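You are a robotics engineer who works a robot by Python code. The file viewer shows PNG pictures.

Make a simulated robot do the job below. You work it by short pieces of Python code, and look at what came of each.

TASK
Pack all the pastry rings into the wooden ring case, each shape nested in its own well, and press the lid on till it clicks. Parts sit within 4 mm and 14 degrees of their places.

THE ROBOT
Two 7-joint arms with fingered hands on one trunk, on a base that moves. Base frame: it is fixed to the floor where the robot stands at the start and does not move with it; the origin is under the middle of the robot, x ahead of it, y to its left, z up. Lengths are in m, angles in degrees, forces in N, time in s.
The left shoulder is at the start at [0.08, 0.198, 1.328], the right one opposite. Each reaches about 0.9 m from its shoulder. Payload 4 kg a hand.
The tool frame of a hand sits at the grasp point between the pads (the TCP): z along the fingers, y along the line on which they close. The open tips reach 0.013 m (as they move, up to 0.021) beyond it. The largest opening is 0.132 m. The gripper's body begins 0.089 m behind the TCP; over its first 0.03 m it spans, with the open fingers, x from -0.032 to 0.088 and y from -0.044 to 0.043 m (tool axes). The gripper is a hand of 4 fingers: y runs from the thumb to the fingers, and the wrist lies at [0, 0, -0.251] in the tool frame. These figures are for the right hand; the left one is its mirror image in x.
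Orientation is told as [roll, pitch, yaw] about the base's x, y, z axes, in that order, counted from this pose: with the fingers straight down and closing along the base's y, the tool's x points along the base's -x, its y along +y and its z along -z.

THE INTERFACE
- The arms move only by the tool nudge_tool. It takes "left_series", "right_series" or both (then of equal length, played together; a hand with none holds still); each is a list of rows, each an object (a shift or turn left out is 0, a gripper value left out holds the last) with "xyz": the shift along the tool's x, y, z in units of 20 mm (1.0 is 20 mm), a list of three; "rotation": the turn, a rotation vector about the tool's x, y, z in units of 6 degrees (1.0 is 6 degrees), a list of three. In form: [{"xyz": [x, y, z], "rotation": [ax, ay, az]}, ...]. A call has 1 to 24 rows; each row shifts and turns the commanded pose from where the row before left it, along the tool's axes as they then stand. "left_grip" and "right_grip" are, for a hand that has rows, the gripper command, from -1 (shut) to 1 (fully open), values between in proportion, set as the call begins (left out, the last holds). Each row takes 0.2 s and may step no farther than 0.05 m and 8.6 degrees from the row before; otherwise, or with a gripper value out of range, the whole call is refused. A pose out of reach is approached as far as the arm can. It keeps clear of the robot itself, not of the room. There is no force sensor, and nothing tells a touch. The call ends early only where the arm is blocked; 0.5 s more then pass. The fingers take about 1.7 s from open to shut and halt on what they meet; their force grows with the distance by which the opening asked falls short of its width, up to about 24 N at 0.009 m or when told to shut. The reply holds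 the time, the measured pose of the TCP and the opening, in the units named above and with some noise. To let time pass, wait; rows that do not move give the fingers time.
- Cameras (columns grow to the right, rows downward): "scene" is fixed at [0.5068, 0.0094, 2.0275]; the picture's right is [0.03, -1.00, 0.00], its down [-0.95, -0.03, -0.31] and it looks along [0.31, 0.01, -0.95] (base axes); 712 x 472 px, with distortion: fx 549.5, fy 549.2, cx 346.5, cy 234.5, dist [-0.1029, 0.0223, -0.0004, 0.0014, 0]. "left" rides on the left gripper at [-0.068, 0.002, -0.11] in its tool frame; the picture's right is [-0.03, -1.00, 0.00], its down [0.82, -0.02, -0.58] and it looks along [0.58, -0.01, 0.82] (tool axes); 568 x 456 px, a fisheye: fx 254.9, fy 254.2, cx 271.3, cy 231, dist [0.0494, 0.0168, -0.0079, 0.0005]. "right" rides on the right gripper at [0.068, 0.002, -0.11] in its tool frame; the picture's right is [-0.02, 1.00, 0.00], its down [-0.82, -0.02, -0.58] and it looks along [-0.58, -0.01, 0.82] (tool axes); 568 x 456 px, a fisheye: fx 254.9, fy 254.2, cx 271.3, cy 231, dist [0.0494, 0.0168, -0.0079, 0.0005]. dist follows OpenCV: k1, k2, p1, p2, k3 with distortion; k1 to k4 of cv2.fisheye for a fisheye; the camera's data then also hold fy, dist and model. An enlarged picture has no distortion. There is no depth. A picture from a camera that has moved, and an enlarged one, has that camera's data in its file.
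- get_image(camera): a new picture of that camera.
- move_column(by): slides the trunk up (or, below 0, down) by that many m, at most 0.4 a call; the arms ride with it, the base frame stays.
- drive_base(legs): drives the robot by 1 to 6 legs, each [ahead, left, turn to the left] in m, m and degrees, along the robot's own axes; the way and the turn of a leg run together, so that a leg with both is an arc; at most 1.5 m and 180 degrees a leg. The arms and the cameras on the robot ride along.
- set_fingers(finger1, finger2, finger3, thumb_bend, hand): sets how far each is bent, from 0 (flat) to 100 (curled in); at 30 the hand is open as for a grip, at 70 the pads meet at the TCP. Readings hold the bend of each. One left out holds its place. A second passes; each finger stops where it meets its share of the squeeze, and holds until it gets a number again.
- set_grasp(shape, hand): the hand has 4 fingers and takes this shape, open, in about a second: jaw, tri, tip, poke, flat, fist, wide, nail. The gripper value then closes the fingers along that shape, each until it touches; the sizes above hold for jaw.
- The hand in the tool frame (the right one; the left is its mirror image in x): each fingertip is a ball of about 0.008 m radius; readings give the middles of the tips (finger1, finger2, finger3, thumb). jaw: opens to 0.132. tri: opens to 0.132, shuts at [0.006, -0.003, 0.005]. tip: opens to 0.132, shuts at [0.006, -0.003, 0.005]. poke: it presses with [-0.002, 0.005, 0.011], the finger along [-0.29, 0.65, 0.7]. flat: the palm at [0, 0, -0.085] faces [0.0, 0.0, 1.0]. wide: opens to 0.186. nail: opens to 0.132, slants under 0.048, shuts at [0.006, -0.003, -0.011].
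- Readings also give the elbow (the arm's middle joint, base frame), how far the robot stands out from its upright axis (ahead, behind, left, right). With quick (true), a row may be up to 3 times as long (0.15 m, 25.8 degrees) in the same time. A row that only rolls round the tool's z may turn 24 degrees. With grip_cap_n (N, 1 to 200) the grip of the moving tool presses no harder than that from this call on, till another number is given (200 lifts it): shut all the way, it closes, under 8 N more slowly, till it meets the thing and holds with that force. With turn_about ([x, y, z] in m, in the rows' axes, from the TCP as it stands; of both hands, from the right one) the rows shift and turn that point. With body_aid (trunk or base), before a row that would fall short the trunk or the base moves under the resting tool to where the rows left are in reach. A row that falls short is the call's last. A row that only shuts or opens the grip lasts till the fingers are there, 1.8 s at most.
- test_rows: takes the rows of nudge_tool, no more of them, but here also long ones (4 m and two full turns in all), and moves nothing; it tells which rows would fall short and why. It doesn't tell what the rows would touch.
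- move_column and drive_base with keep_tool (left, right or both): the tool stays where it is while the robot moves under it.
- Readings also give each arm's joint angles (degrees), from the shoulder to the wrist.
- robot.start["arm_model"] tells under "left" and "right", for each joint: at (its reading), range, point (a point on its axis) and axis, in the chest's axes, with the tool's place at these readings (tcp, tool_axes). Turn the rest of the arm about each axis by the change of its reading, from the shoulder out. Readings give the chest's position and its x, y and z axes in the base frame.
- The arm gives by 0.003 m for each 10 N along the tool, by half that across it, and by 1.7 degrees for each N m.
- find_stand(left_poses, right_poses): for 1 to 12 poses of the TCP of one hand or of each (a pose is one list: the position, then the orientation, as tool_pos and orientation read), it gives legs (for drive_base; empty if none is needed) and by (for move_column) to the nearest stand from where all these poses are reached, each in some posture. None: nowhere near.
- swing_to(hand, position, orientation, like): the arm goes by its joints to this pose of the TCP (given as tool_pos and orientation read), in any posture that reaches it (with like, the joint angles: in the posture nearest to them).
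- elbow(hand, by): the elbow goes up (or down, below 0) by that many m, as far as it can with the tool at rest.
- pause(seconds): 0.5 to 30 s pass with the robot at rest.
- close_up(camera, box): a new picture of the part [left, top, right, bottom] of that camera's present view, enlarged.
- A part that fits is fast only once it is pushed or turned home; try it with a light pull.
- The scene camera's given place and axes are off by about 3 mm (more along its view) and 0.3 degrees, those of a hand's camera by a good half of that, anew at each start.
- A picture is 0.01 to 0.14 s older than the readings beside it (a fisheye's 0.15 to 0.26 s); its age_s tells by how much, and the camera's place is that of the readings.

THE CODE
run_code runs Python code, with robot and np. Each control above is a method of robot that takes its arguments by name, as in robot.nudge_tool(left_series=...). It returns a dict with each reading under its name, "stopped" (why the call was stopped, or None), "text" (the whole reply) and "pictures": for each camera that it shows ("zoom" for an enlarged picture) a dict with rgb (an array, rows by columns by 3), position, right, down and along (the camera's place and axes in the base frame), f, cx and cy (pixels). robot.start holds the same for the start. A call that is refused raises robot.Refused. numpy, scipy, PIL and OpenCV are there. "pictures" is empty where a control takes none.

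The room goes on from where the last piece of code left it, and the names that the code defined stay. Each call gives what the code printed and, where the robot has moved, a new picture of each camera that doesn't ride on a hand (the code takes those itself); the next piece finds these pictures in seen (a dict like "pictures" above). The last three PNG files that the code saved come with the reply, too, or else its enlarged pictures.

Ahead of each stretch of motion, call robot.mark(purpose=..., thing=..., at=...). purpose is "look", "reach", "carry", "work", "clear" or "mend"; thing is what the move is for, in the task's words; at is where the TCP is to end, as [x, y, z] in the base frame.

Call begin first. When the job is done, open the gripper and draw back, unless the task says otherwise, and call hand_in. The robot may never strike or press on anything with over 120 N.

Request:
begin()

```text
The code runs in /workdir/runs/start0.
time_s: 0.0
left_tool_pos: [0.4135, 0.2009, 0.9866]
left_orientation: [0.0, -0.1, 0.0]
left_width: 0.1316
left_shape: jaw
left_bend: [30.0, 30.0, 30.0, 30.0]
left_fingertips: [[-0.0178, 0.0747, 0.0045], [0.0176, 0.0739, 0.0053], [0.0174, -0.0743, 0.0057], [-0.0178, -0.0741, 0.0055]]
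left_joint angles: [0.6, -42.2, 95.0, 64.5, 108.5, 161.0, -162.1]
left_elbow: [0.124, 0.1964, 1.1306]
right_tool_pos: [0.5635, -0.2961, 0.9864]
right_orientation: [0.0, 0.1, 0.0]
right_width: 0.132
right_shape: jaw
right_bend: [30.0, 30.0, 30.0, 30.0]
right_fingertips: [[0.0189, 0.0742, 0.0042], [-0.0176, 0.0739, 0.0051], [-0.017, -0.0748, 0.0047], [0.018, -0.0742, 0.0049]]
right_joint angles: [11.6, 12.0, 54.1, 51.8, 73.0, -162.7, -28.6]
right_elbow: [0.2783, -0.2361, 1.1264]
trunk travel left (down, up): [-0.737, 0.103]
robot x, y, heading: [0.0018, -0.0016, 0.3]
stands out: [0.622, 0.275, 0.284, 0.379]
chest position: [0.0027, 0.0003, 1.3285]
chest axes: [[1.0, 0.0, -0.0021], [0.0, 1.0, 0.0003], [0.0021, -0.0003, 1.0]]
at 0 s; pictures: scene
```

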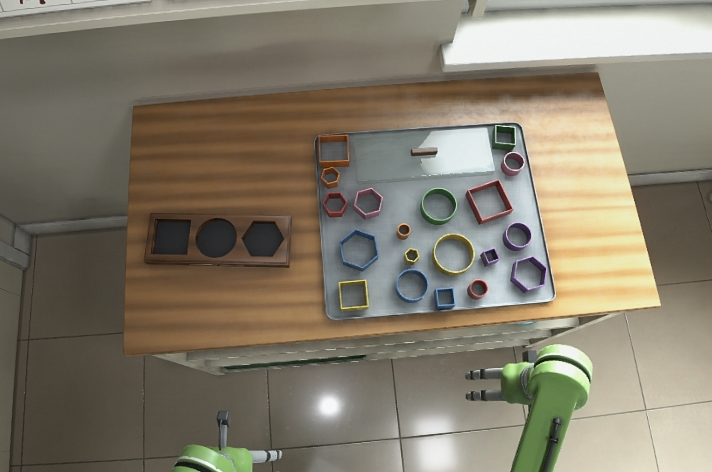

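```python
import numpy as np, cv2
from PIL import Image
print({k:v for k,v in robot.start.items() if k not in('pictures','text')})
p=robot.start['pictures']['scene']
print({k:v for k,v in p.items() if k!='rgb'})
z1=robot.close_up(camera='scene',box=[305,115,565,325])
z2=robot.close_up(camera='scene',box=[135,185,305,295])
for z in (z1,z2):
    print(z['text']); print({k:v for k,v in z['pictures']['zoom'].items() if k!='rgb'}, z['pictures']['zoom']['rgb'].shape)
```

```text
{'stopped': None, 'time_s': 0.0, 'left_tool_pos': [0.4135, 0.2009, 0.9866], 'left_orientation': [0.0, -0.1, 0.0], 'left_width': 0.1316, 'left_shape': 'jaw', 'left_bend': [30.0, 30.0, 30.0, 30.0], 'left_fingertips': [[-0.0178, 0.0747, 0.0045], [0.0176, 0.0739, 0.0053], [0.0174, -0.0743, 0.0057], [-0.0178, -0.0741, 0.0055]], 'left_joint angles': [0.6, -42.2, 95.0, 64.5, 108.5, 161.0, -162.1], 'left_elbow': [0.124, 0.1964, 1.1306], 'right_tool_pos': [0.5635, -0.2961, 0.9864], 'right_orientation': [0.0, 0.1, 0.0], 'right_width': 0.132, 'right_shape': 'jaw', 'right_bend': [30.0, 30.0, 30.0, 30.0], 'right_fingertips': [[0.0189, 0.0742, 0.0042], [-0.0176, 0.0739, 0.0051], [-0.017, -0.0748, 0.0047], [0.018, -0.0742, 0.0049]], 'right_joint angles': [11.6, 12.0, 54.1, 51.8, 73.0, -162.7, -28.6], 'right_elbow': [0.2783, -0.2361, 1.1264], 'trunk travel left (down, up)': [-0.737, 0.103], 'robot x, y, heading': [0.0018, -0.0016, 0.3], 'stands out': [0.622, 0.275, 0.284, 0.379], 'chest position': [0.0027, 0.0003, 1.3285], 'chest axes': [[1.0, 0.0, -0.0021], [0.0, 1.0, 0.0003], [0.0021, -0.0003, 1.0]], 'arm_model': {'left': {'at': [0.6, -42.18, 95.03, 64.53, 108.5, 161.0, -162.11], 'range': [[-107.0, 107.0], [-66.0, 124.0], [-26.0, 95.0], [2.0, 147.0], [-164.0, 164.0], [-164.0, 164.0], [-172.0, 172.0]], 'point': [[0.077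, 0.1979, 0.1003], [0.0772, 0.1979, 0.0002], [-0.0353, 0.1967, -0.1244], [0.1205, 0.1983, -0.1968], [0.2237, 0.1994, -0.1837], [0.4078, 0.2014, -0.0879], [0.408, 0.2013, -0.1579]], 'axis': [[-0.0021, 0.0003, 1.0], [0.0105, -0.9999, 0.0003], [0.0105, -0.9999, 0.0003], [0.0105, -0.9999, 0.0003], [-0.887, -0.0095, -0.4617], [-0.8257, 0.2662, 0.4974], [-0.0033, 0.0002, 1.0]], 'slides': [False, False, False, False, False, False, False], 'tcp': [0.4086, 0.2013, -0.3393], 'tool_axes': [[-1.0, 0.0001, -0.0033], [0.0001, 1.0, -0.0002], [0.0033, -0.0002, -1.0]]}, 'right': {'at': [11.59, 12.03, 54.08, 51.75, 73.05, -162.68, -28.56], 'range': [[-107.0, 107.0], [-66.0, 124.0], [-26.0, 95.0], [2.0, 147.0], [-164.0, 164.0], [-164.0, 164.0], [-172.0, 172.0]], 'point': [[0.077, -0.1971, 0.1004], [0.0772, -0.1972, 0.0004], [0.1119, -0.2042, -0.1638], [0.2766, -0.238, -0.1986], [0.3777, -0.2587, -0.1846], [0.5572, -0.2956, -0.0872], [0.5574, -0.2956, -0.1572]], 'axis': [[0.0021, -0.0003, -1.0], [-0.2009, -0.9796, -0.0001], [-0.2009, -0.9796, -0.0001], [-0.2009, -0.9796, -0.0001], [0.8651, -0.1775, 0.4691], [0.7626, -0.4141, -0.4969], [0.0038, -0.0008, -1.0]], 'slides': [False, False, False, False, False, False, False], 'tcp': [0.5581, -0.2958, -0.3386], 'tool_axes': [[-1.0, -0.0005, -0.0038], [-0.0005, 1.0, -0.0008], [0.0038, -0.0008, -1.0]]}}}
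{'position': array([0.5068, 0.0094, 2.0275]), 'right': array([ 0.0338, -0.9994,  0.    ]), 'down': array([-0.9508, -0.0322, -0.3081]), 'along': array([ 0.3079,  0.0104, -0.9514]), 'f': 549.5, 'cx': 346.5, 'cy': 234.5, 'fy': 549.2, 'dist': array([-0.1029,  0.0223, -0.0004,  0.0014,  0.    ]), 'model': 'radial', 'age_s': 0.032}
2.22 times; it has an f, cx and cy of its own
{'position': array([0.5068, 0.0094, 2.0275]), 'right': array([ 0.0338, -0.9994,  0.    ]), 'down': array([-0.9508, -0.0322, -0.3081]), 'along': array([ 0.3079,  0.0104, -0.9514]), 'f': 1218.3, 'cx': 155.4, 'cy': 270.1, 'age_s': 0.032} (475, 712, 3)
4.09 times; it has an f, cx and cy of its own
{'position': array([0.5068, 0.0094, 2.0275]), 'right': array([ 0.0338, -0.9994,  0.    ]), 'down': array([-0.9508, -0.0322, -0.3081]), 'along': array([ 0.3079,  0.0104, -0.9514]), 'f': 2250.1, 'cx': 882.0, 'cy': 214.1, 'age_s': 0.032} (475, 712, 3)
at 0 s; pictures: 002_zoom.png, 003_zoom.png
```

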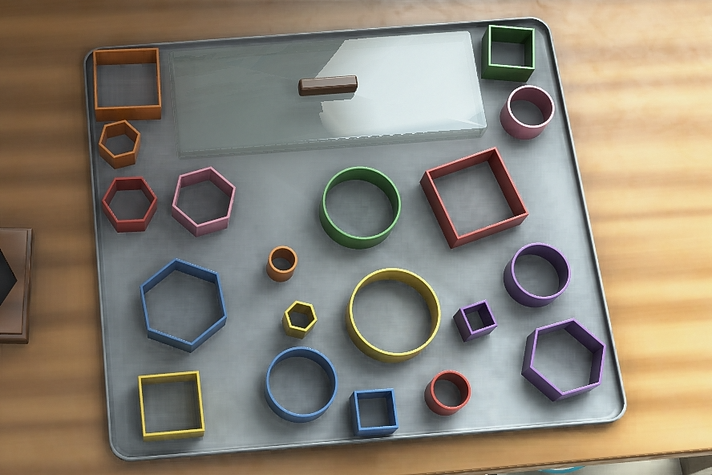

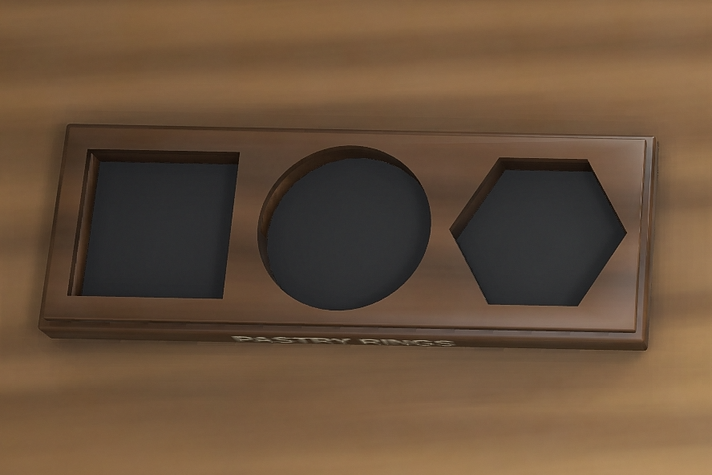

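```python
import os,pickle
def meta(p): return {k:(np.round(v,4).tolist() if isinstance(v,np.ndarray) else v) for k,v in p.items() if k!='rgb'}
def save(rgb,name,scale=1):
    im=Image.fromarray(np.asarray(rgb).astype(np.uint8))
    if scale!=1: im=im.resize((int(im.width*scale),int(im.height*scale)),Image.LANCZOS)
    im.save(name)
L0=robot.get_image(camera='left')['pictures']['left']
R0=robot.get_image(camera='right')['pictures']['right']
print(meta(L0));print(meta(R0))
save(L0['rgb'],'L0.png',2);save(R0['rgb'],'R0.png',2)
print(os.getcwd(),os.listdir('.'))
```

```text
{'position': [0.4834, 0.2031, 1.097], 'right': [0.0246, -0.9997, -0.0013], 'down': [-0.8159, -0.0208, 0.5778], 'along': [-0.5777, -0.0131, -0.8161], 'f': 254.9, 'cx': 271.3, 'cy': 231.0, 'fy': 254.2, 'dist': [0.0494, 0.0168, -0.0079, 0.0005], 'model': 'fisheye', 'age_s': 0.179}
{'position': [0.4939, -0.2962, 1.0959], 'right': [0.0235, 0.9997, -0.0016], 'down': [0.8162, -0.0183, 0.5776], 'along': [0.5774, -0.0149, -0.8163], 'f': 254.9, 'cx': 271.3, 'cy': 231.0, 'fy': 254.2, 'dist': [0.0494, 0.0168, -0.0079, 0.0005], 'model': 'fisheye', 'age_s': 0.17}
/workdir/runs/start0 ['now.json', '.link', '.new', 'R0.png', '.mark', '.shown', 'printed.txt', 'pics', 'L0.png']
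at 0 s; pictures: L0.png, R0.png
```

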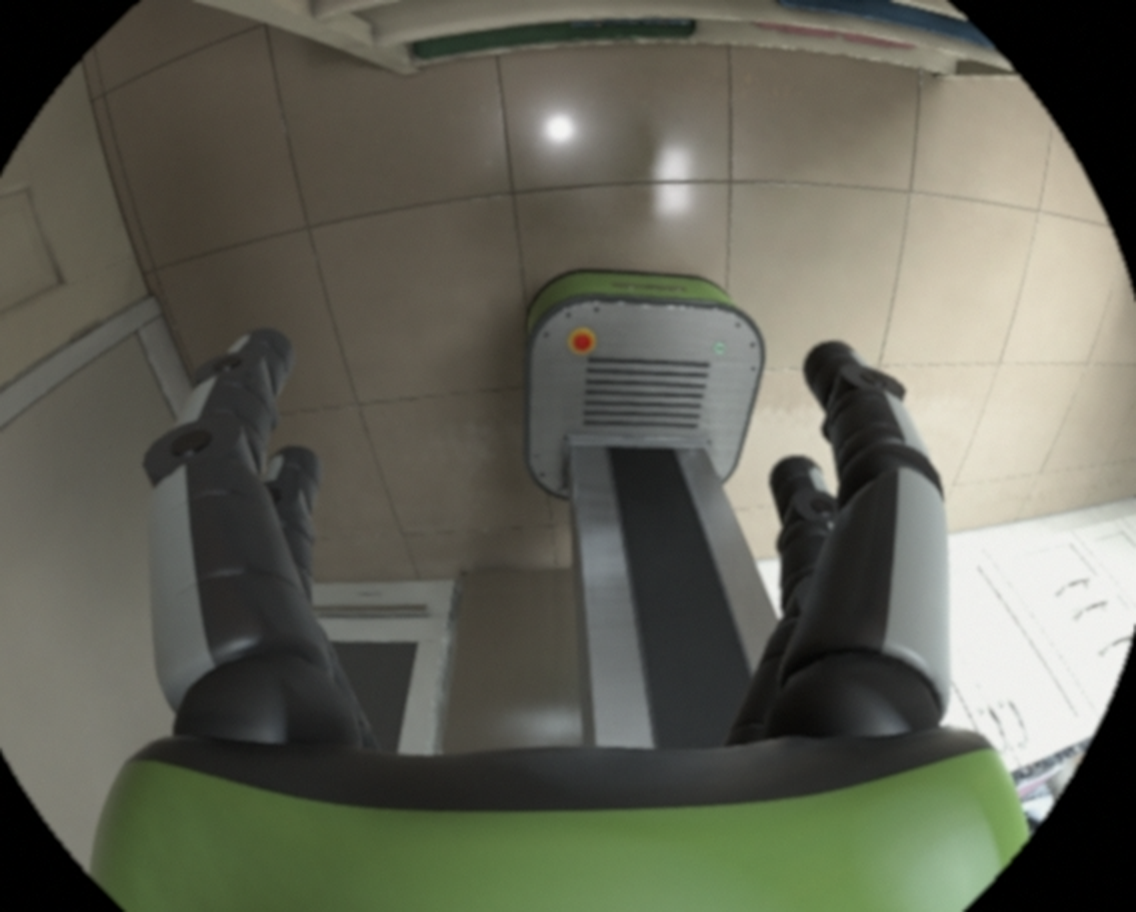

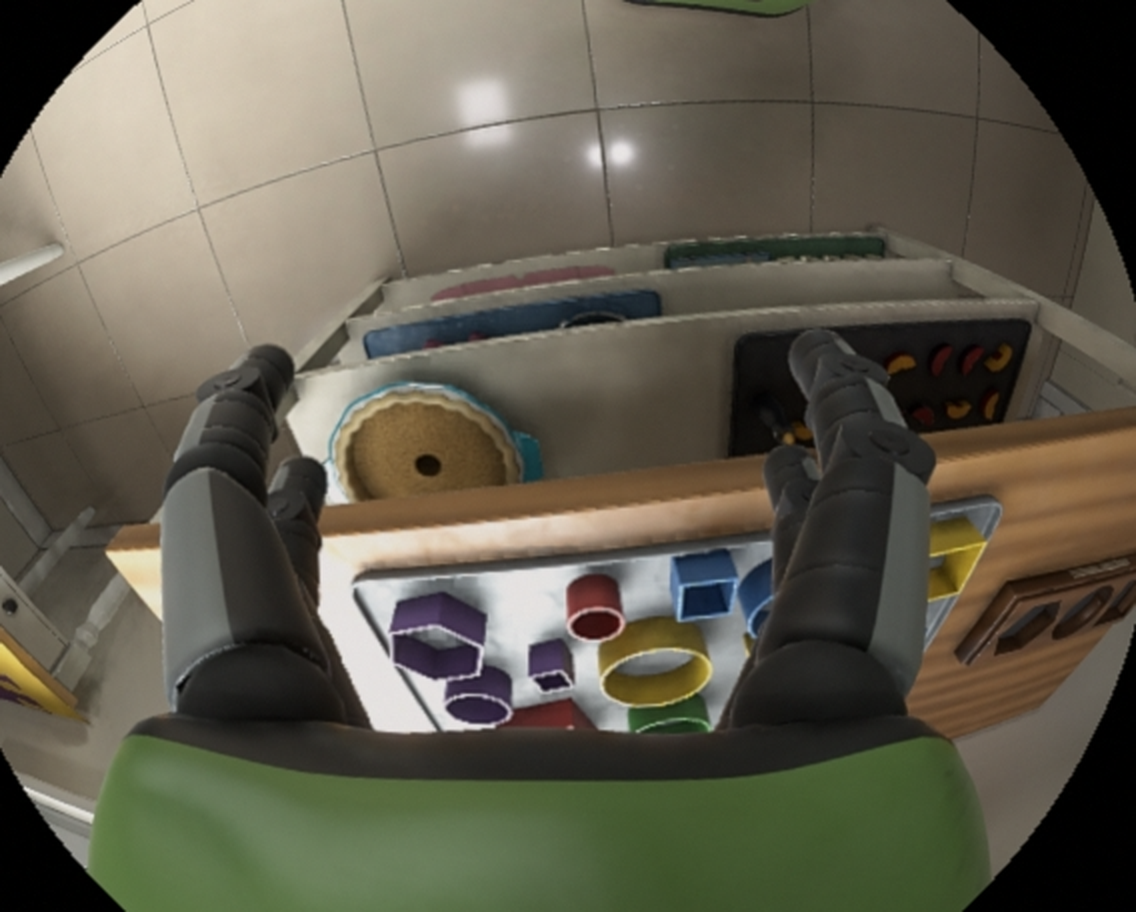

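```python
def camR(p): 
    R=np.array([p['right'],p['down'],p['along']],float)
    u,s,vt=np.linalg.svd(R); return u@vt
def ray(p,uv):
    uv=np.atleast_2d(np.array(uv,float))
    K=np.array([[p['f'],0,p['cx']],[0,p.get('fy',p['f']),p['cy']],[0,0,1]])
    m=p.get('model')
    if m=='fisheye':
        x=(uv[:,0]-p['cx'])/p['f']; y=(uv[:,1]-p['cy'])/p['fy']
        td=np.hypot(x,y); k=p['dist']; t=td.copy()
        for _ in range(30):
            f=t*(1+k[0]*t**2+k[1]*t**4+k[2]*t**6+k[3]*t**8)-td
            df=1+3*k[0]*t**2+5*k[1]*t**4+7*k[2]*t**6+9*k[3]*t**8
            t-=f/df
        s=np.sin(t)/np.maximum(td,1e-9)
        d=np.c_[x*s,y*s,np.cos(t)]
    else:
        if m=='radial': n=cv2.undistortPoints(uv.reshape(-1,1,2),K,np.array(p['dist'],float)).reshape(-1,2)
        else: n=np.c_[(uv[:,0]-p['cx'])/p['f'],(uv[:,1]-p['cy'])/p.get('fy',p['f'])]
        d=np.c_[n,np.ones(len(n))]
    d=d@camR(p); return d/np.linalg.norm(d,axis=1,keepdims=True)
def proj(p,X):
    X=np.atleast_2d(np.array(X,float)); c=(X-np.array(p['position']))@camR(p).T
    m=p.get('model'); fy=p.get('fy',p['f'])
    if m=='fisheye':
        r=np.hypot(c[:,0],c[:,1]); t=np.arctan2(r,c[:,2]); k=p['dist']
        td=t*(1+k[0]*t**2+k[1]*t**4+k[2]*t**6+k[3]*t**8); s=td/np.maximum(r,1e-12)
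        return np.c_[p['cx']+p['f']*c[:,0]*s,p['cy']+fy*c[:,1]*s]
    x=c[:,0]/c[:,2]; y=c[:,1]/c[:,2]
    if m=='radial':
        k1,k2,p1,p2,k3=p['dist']; r2=x*x+y*y; g=1+k1*r2+k2*r2**2+k3*r2**3
        x,y=x*g+2*p1*x*y+p2*(r2+2*x*x), y*g+p1*(r2+2*y*y)+2*p2*x*y
    return np.c_[p['cx']+p['f']*x,p['cy']+fy*y]
def onz(p,uv,z):
    d=ray(p,uv); o=np.array(p['position']); return o+d*((z-o[2])/d[:,2:3])
def tri(obs):
    A=np.zeros((3,3));b=np.zeros(3);L=[]
    for p,uv in obs:
        d=ray(p,uv)[0]; M=np.eye(3)-np.outer(d,d); o=np.array(p['position']); A+=M;b+=M@o;L.append((M,o))
    X=np.linalg.solve(A,b); return X,[float(np.linalg.norm(M@(X-o))) for M,o in L]
def zoom(cam,box): return robot.close_up(camera=cam,box=[int(b) for b in box])['pictures']['zoom']
Za=zoom('right',[170,265,380,375]); print(meta(Za))
Zb=zoom('scene',[425,220,560,315]); print(meta(Zb))
Zc=zoom('right',[450,235,568,350]); print(meta(Zc))
save(Za['rgb'],'a.png',2);save(Zb['rgb'],'b.png',2);save(Zc['rgb'],'c.png',2)
```

```text
{'position': [0.4939, -0.2962, 1.0959], 'right': [0.0235, 0.9997, -0.0016], 'down': [0.8162, -0.0183, 0.5776], 'along': [0.5774, -0.0149, -0.8163], 'f': 593.9, 'cx': 272.7, 'cy': 47.9, 'age_s': 0.17}
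{'position': [0.5068, 0.0094, 2.0275], 'right': [0.0338, -0.9994, 0.0], 'down': [-0.9508, -0.0322, -0.3081], 'along': [0.3079, 0.0104, -0.9514], 'f': 2700.1, 'cx': -370.4, 'cy': 72.0, 'age_s': 0.032}
{'position': [0.4939, -0.2962, 1.0959], 'right': [0.0235, 0.9997, -0.0016], 'down': [0.8162, -0.0183, 0.5776], 'along': [0.5774, -0.0149, -0.8163], 'f': 267.1, 'cx': -5.1, 'cy': -5.1, 'age_s': 0.17}
at 0 s; pictures: a.png, b.png, c.png
```

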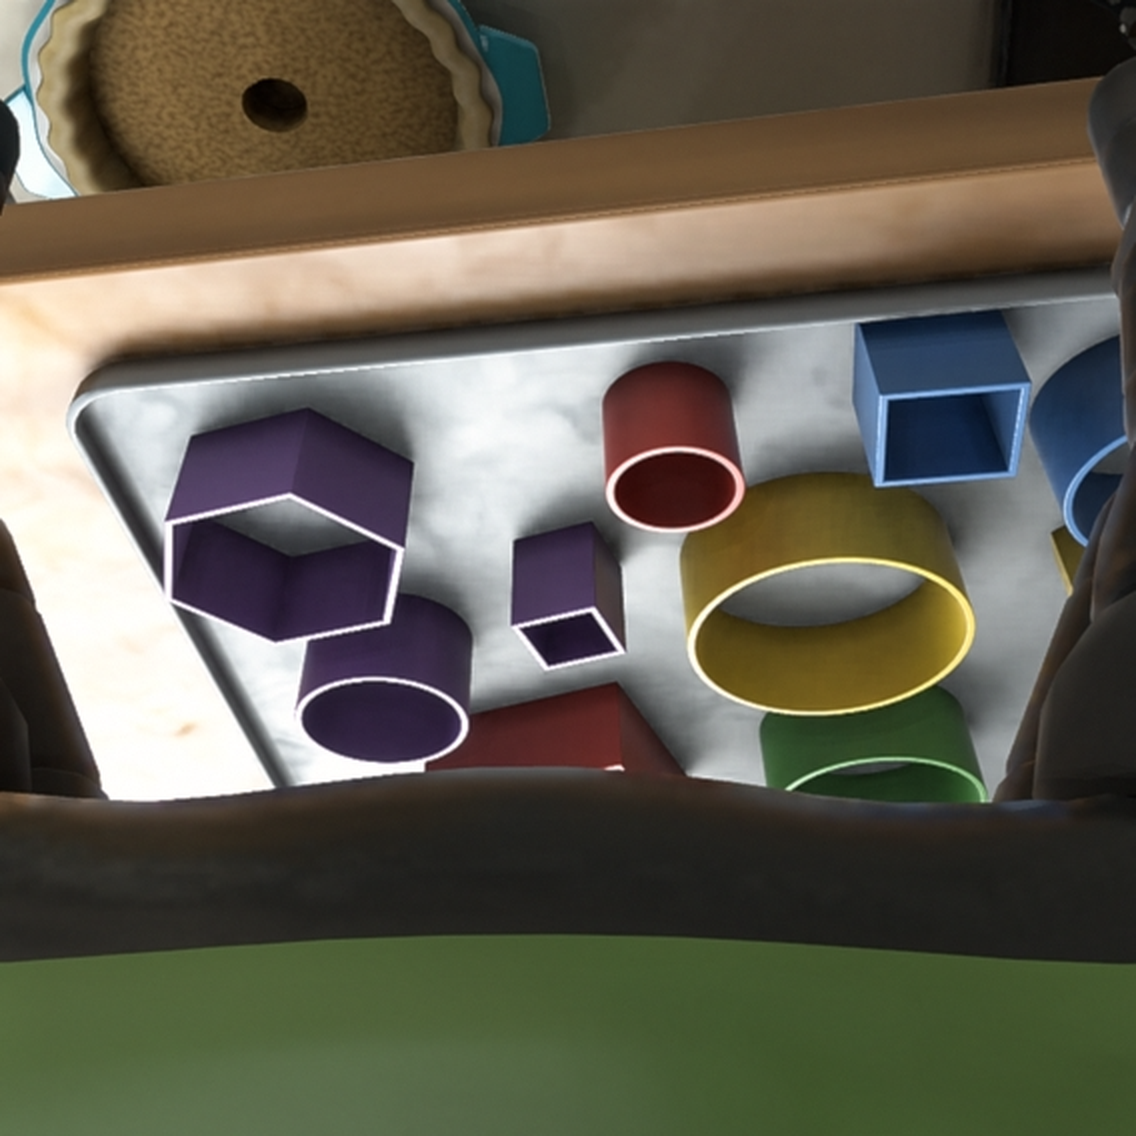

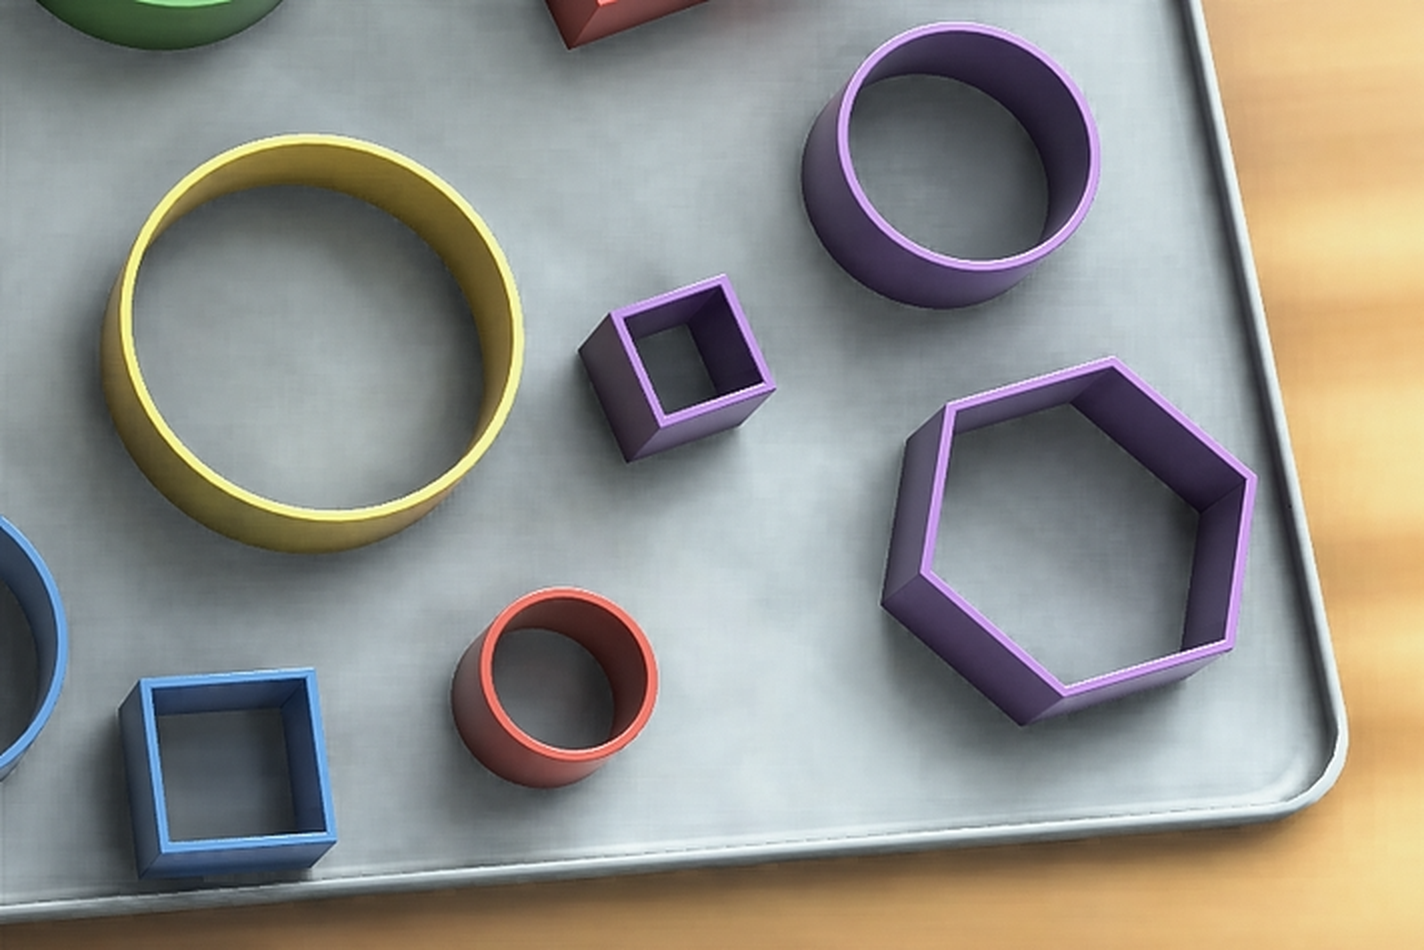

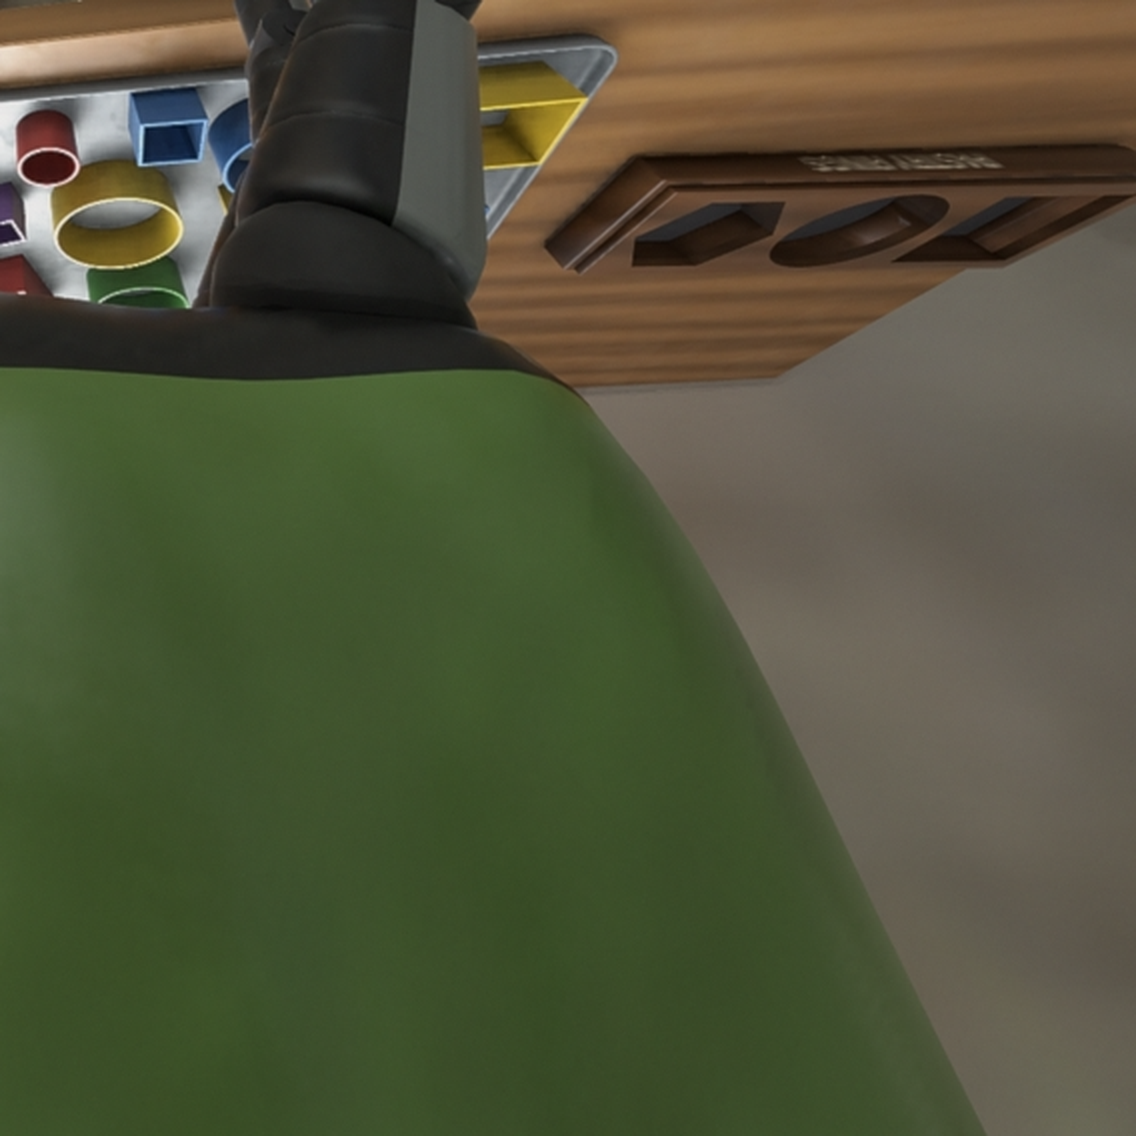

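```python
def h(u,s=2): return (np.array(u,float)+0.5)/s-0.5
for n,a,b in [('bs',(878,393),(336,841)),('bs',(1031,382),(160,852)),('bs',(1018,476),(139,678)),('bs',(874,486),(314,668)),
 ('ph',(290,492),(1065,695)),('ph',(404,549),(921,573)),('ph',(165,520),(1231,648)),('ph',(274,642),(1114,356)),
 ('ph bot',(307,407),(1024,726)),('ph bot',(413,463),(881,603)),('ps',(595,607),(661,426)),('ps bot',(592,522),(628,462)),('ps',(511,626),(776,387))]:
    X,e=tri([(Za,h(a)),(Zb,h(b))]); print(n,X.round(4),np.round(e,4))
Zd=zoom('scene',[140,200,230,275]);Ze=zoom('scene',[210,200,300,275]);
Zf=zoom('right',[475,270,568,335]); print(meta(Zf))
save(Zd['rgb'],'a.png',2);save(Ze['rgb'],'b.png',2);save(Zf['rgb'],'c.png',2)
```

```text
bs [ 0.7287 -0.2149  0.8928] [0.0038 0.0038]
bs [ 0.7254 -0.1772  0.8927] [0.0038 0.0038]
bs [ 0.7625 -0.1732  0.8933] [0.0035 0.0035]
bs [ 0.7657 -0.2111  0.8935] [0.0037 0.0037]
ph [ 0.7626 -0.3692  0.8968] [0.0023 0.0023]
ph [ 0.7886 -0.3407  0.8966] [0.0027 0.0027]
ph [ 0.7737 -0.4051  0.8973] [0.0022 0.0022]
ph [ 0.8387 -0.3858  0.8948] [0.0023 0.0023]
ph bot [ 0.7619 -0.3692  0.8685] [0.0023 0.0023]
ph bot [ 0.789  -0.3407  0.8672] [0.0029 0.0029]
ps [ 0.8203 -0.2869  0.8951] [0.0029 0.0029]
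ps bot [ 0.8198 -0.2868  0.8664] [0.0031 0.0031]
ps [ 0.8296 -0.3122  0.8954] [0.0029 0.0029]
{'position': [0.4939, -0.2962, 1.0959], 'right': [0.0235, 0.9997, -0.0016], 'down': [0.8162, -0.0183, 0.5776], 'along': [0.5774, -0.0149, -0.8163], 'f': 290.4, 'cx': -55.0, 'cy': -55.0, 'age_s': 0.17}
at 0 s; pictures: a.png, b.png, c.png
```

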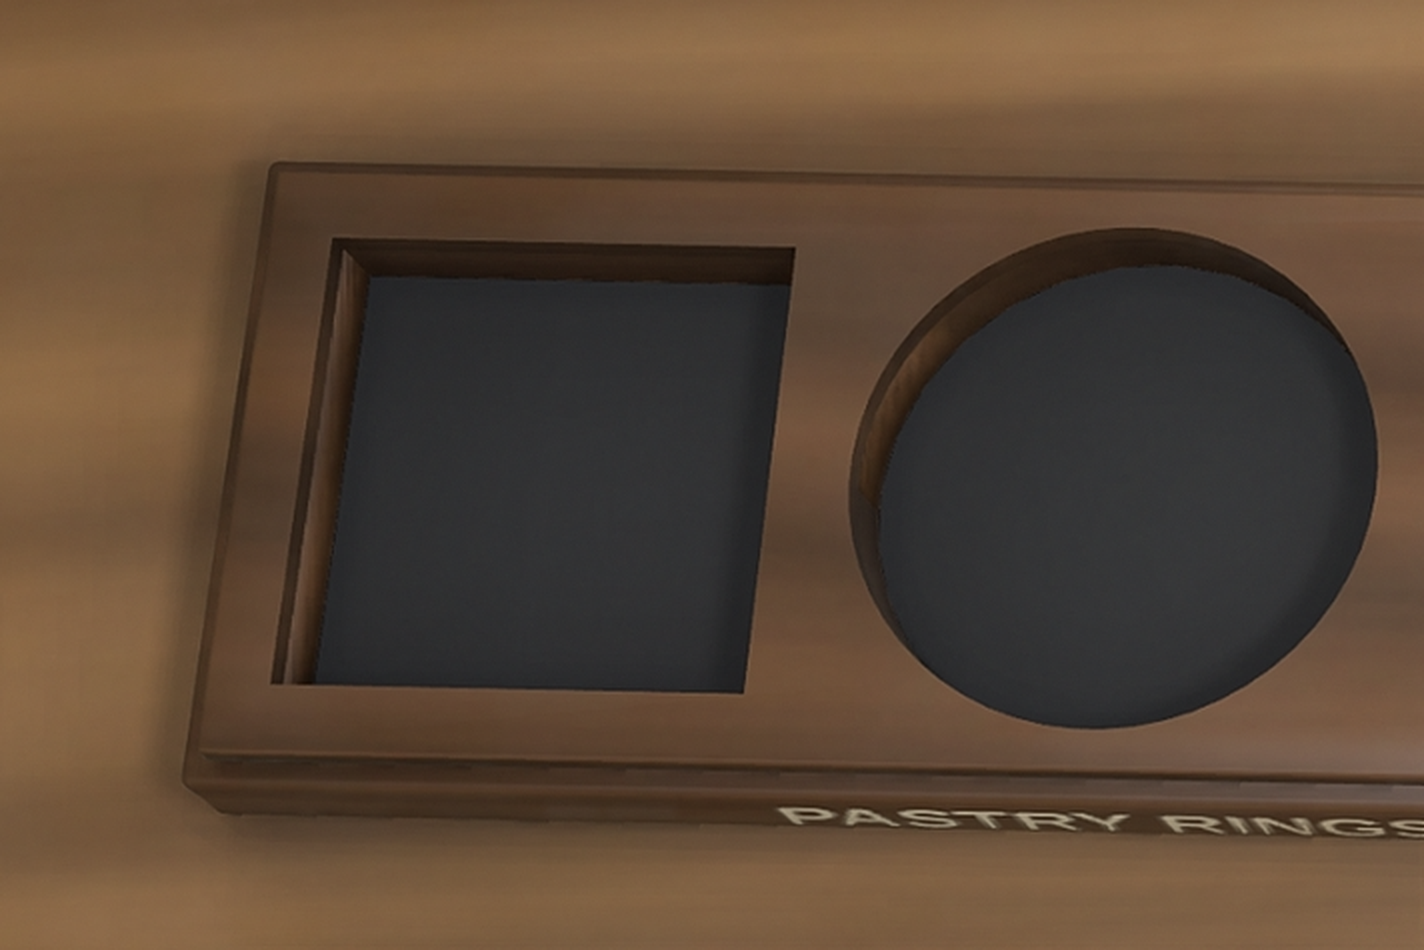

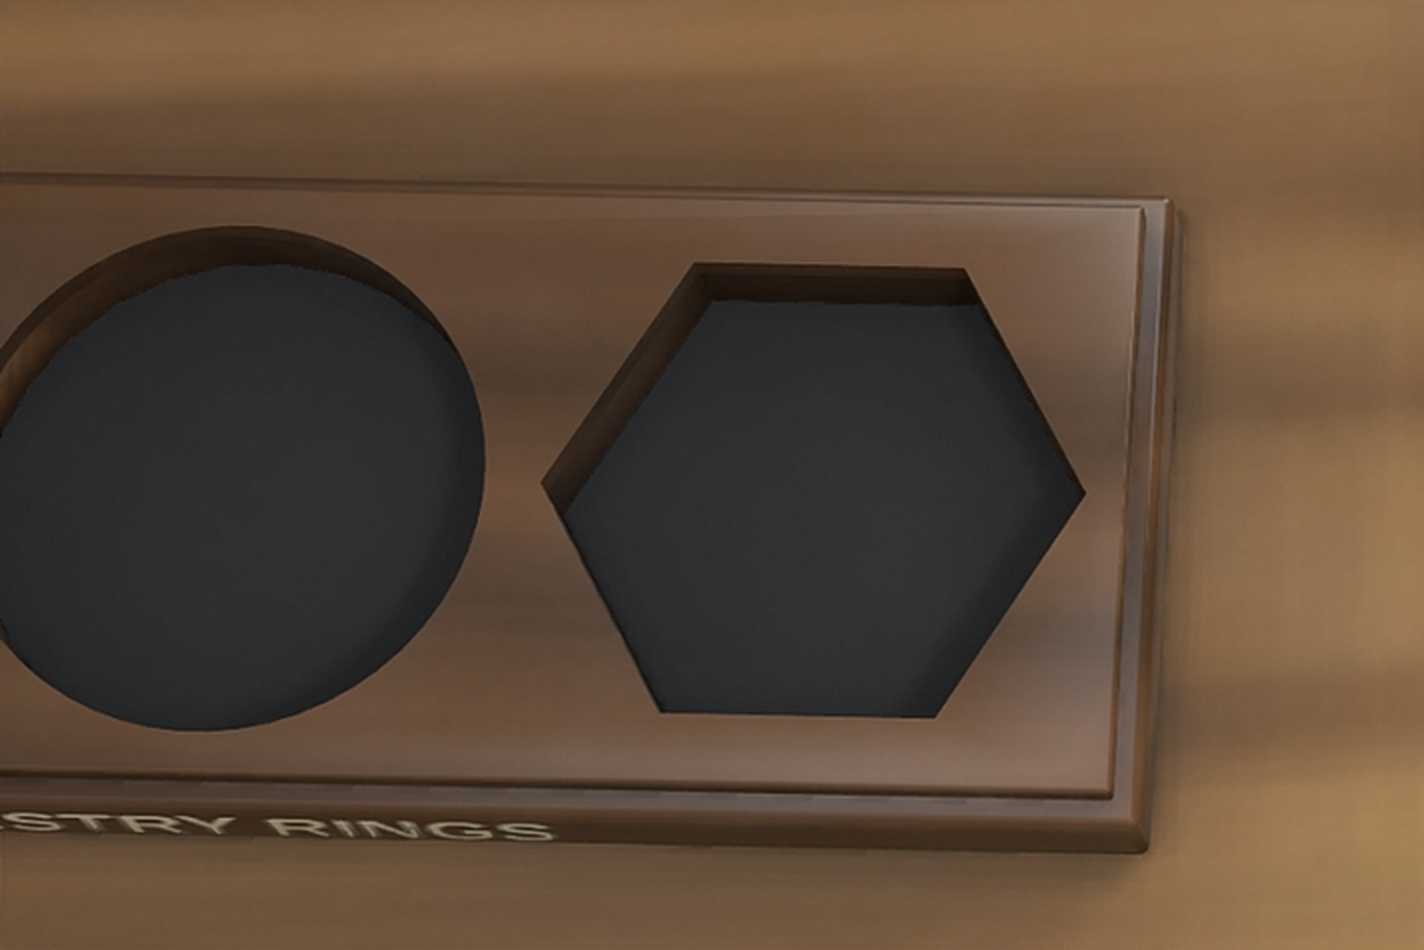

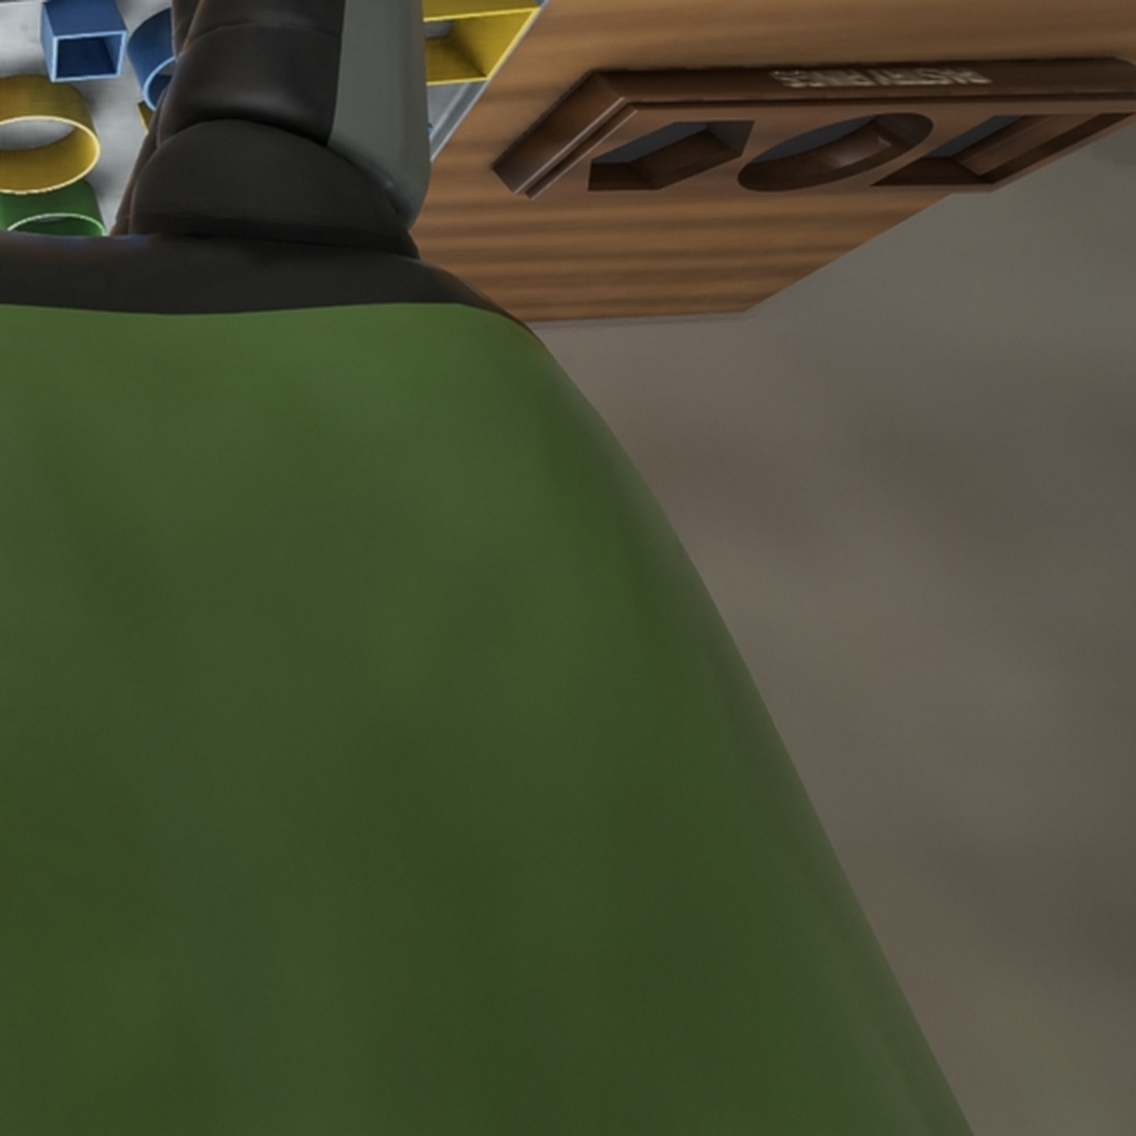

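```python
from scipy import ndimage, optimize
S0=robot.start['pictures']['scene']; Z1=z1['pictures']['zoom']
ZT=0.895
init={'S_or':(4,127,78),'S_gr':(4,511,47),'S_rd':(4,477,192),'S_pu':(4,478,316),'S_ye':(4,171,402),'S_bl':(4,376,408),
'C_pk':(0,531,106),'C_gr':(0,362,202),'C_or':(0,283,260),'C_ye':(0,395,310),'C_pu':(0,542,270),'C_bl':(0,302,381),'C_rd':(0,450,389),
'H_or':(6,119,140),'H_rd':(6,130,199),'H_pk':(6,204,197),'H_bl':(6,183,301),'H_ye':(6,300,316),'H_pu':(6,567,355)}
def outline(n,a,th,N=96,margin=0.08):
    # a: apothem; th: direction of a face normal (rad)
    if n==0:
        t=np.linspace(0,2*np.pi,N,endpoint=False); nn=np.c_[np.cos(t),np.sin(t)]; return a*nn,nn
    m=N//n; s=np.linspace(-1+margin*2,1-margin*2,m)*a*np.tan(np.pi/n); P=[];Nn=[]
    for k in range(n):
        t=th+2*np.pi*k/n; nn=np.array([np.cos(t),np.sin(t)]); tt=np.array([-nn[1],nn[0]])
        P.append(a*nn+s[:,None]*tt); Nn.append(np.tile(nn,(m,1)))
    return np.vstack(P),np.vstack(Nn)
def samp(img,uv):
    uv=np.asarray(uv,np.float32); sh=uv.shape[:-1]; u=uv.reshape(-1,2)
    out=np.stack([ndimage.map_coordinates(img[...,c],[u[:,1],u[:,0]],order=1,mode='nearest') for c in range(img.shape[2])],-1)
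    return out.reshape(*sh,-1)
def rectify(p,c,z,half,res=0.0002):
    # top view: up=+x, left=+y
    n=int(2*half/res); g=(np.arange(n)-(n-1)/2)*res
    X=c[0]-g[:,None]+0*g[None,:]; Y=c[1]-g[None,:]+0*g[:,None]
    uv=proj(p,np.c_[X.ravel(),Y.ravel(),np.full(X.size,z)]).reshape(n,n,2).astype(np.float32)
    return cv2.remap(np.asarray(p['rgb']).astype(np.uint8),uv[...,0],uv[...,1],cv2.INTER_CUBIC)
def scene_zoom(X,half=40):
    u=proj(S0,X)[0]; return zoom('scene',[u[0]-half*1.5,u[1]-half,u[0]+half*1.5,u[1]+half])
SZ={};tiles=[]
for k,(n,u,v) in init.items():
    X=onz(Z1,(u,v),ZT)[0]; SZ[k]=scene_zoom(X); init[k]=(n,u,v)
    tiles.append(rectify(SZ[k],X,ZT,0.06,0.0004))
tiles.append(tiles[0]*0)
save(np.vstack([np.hstack(tiles[i*5:i*5+5]) for i in range(4)]),'a.png')
Zl=zoom('scene',[345,115,505,195]); save(Zl['rgb'],'b.png',2)
Zk=zoom('scene',[370,115,490,195]); save(Zk['rgb'],'c.png',2)
```

```text
at 0 s; pictures: a.png, b.png, c.png
```

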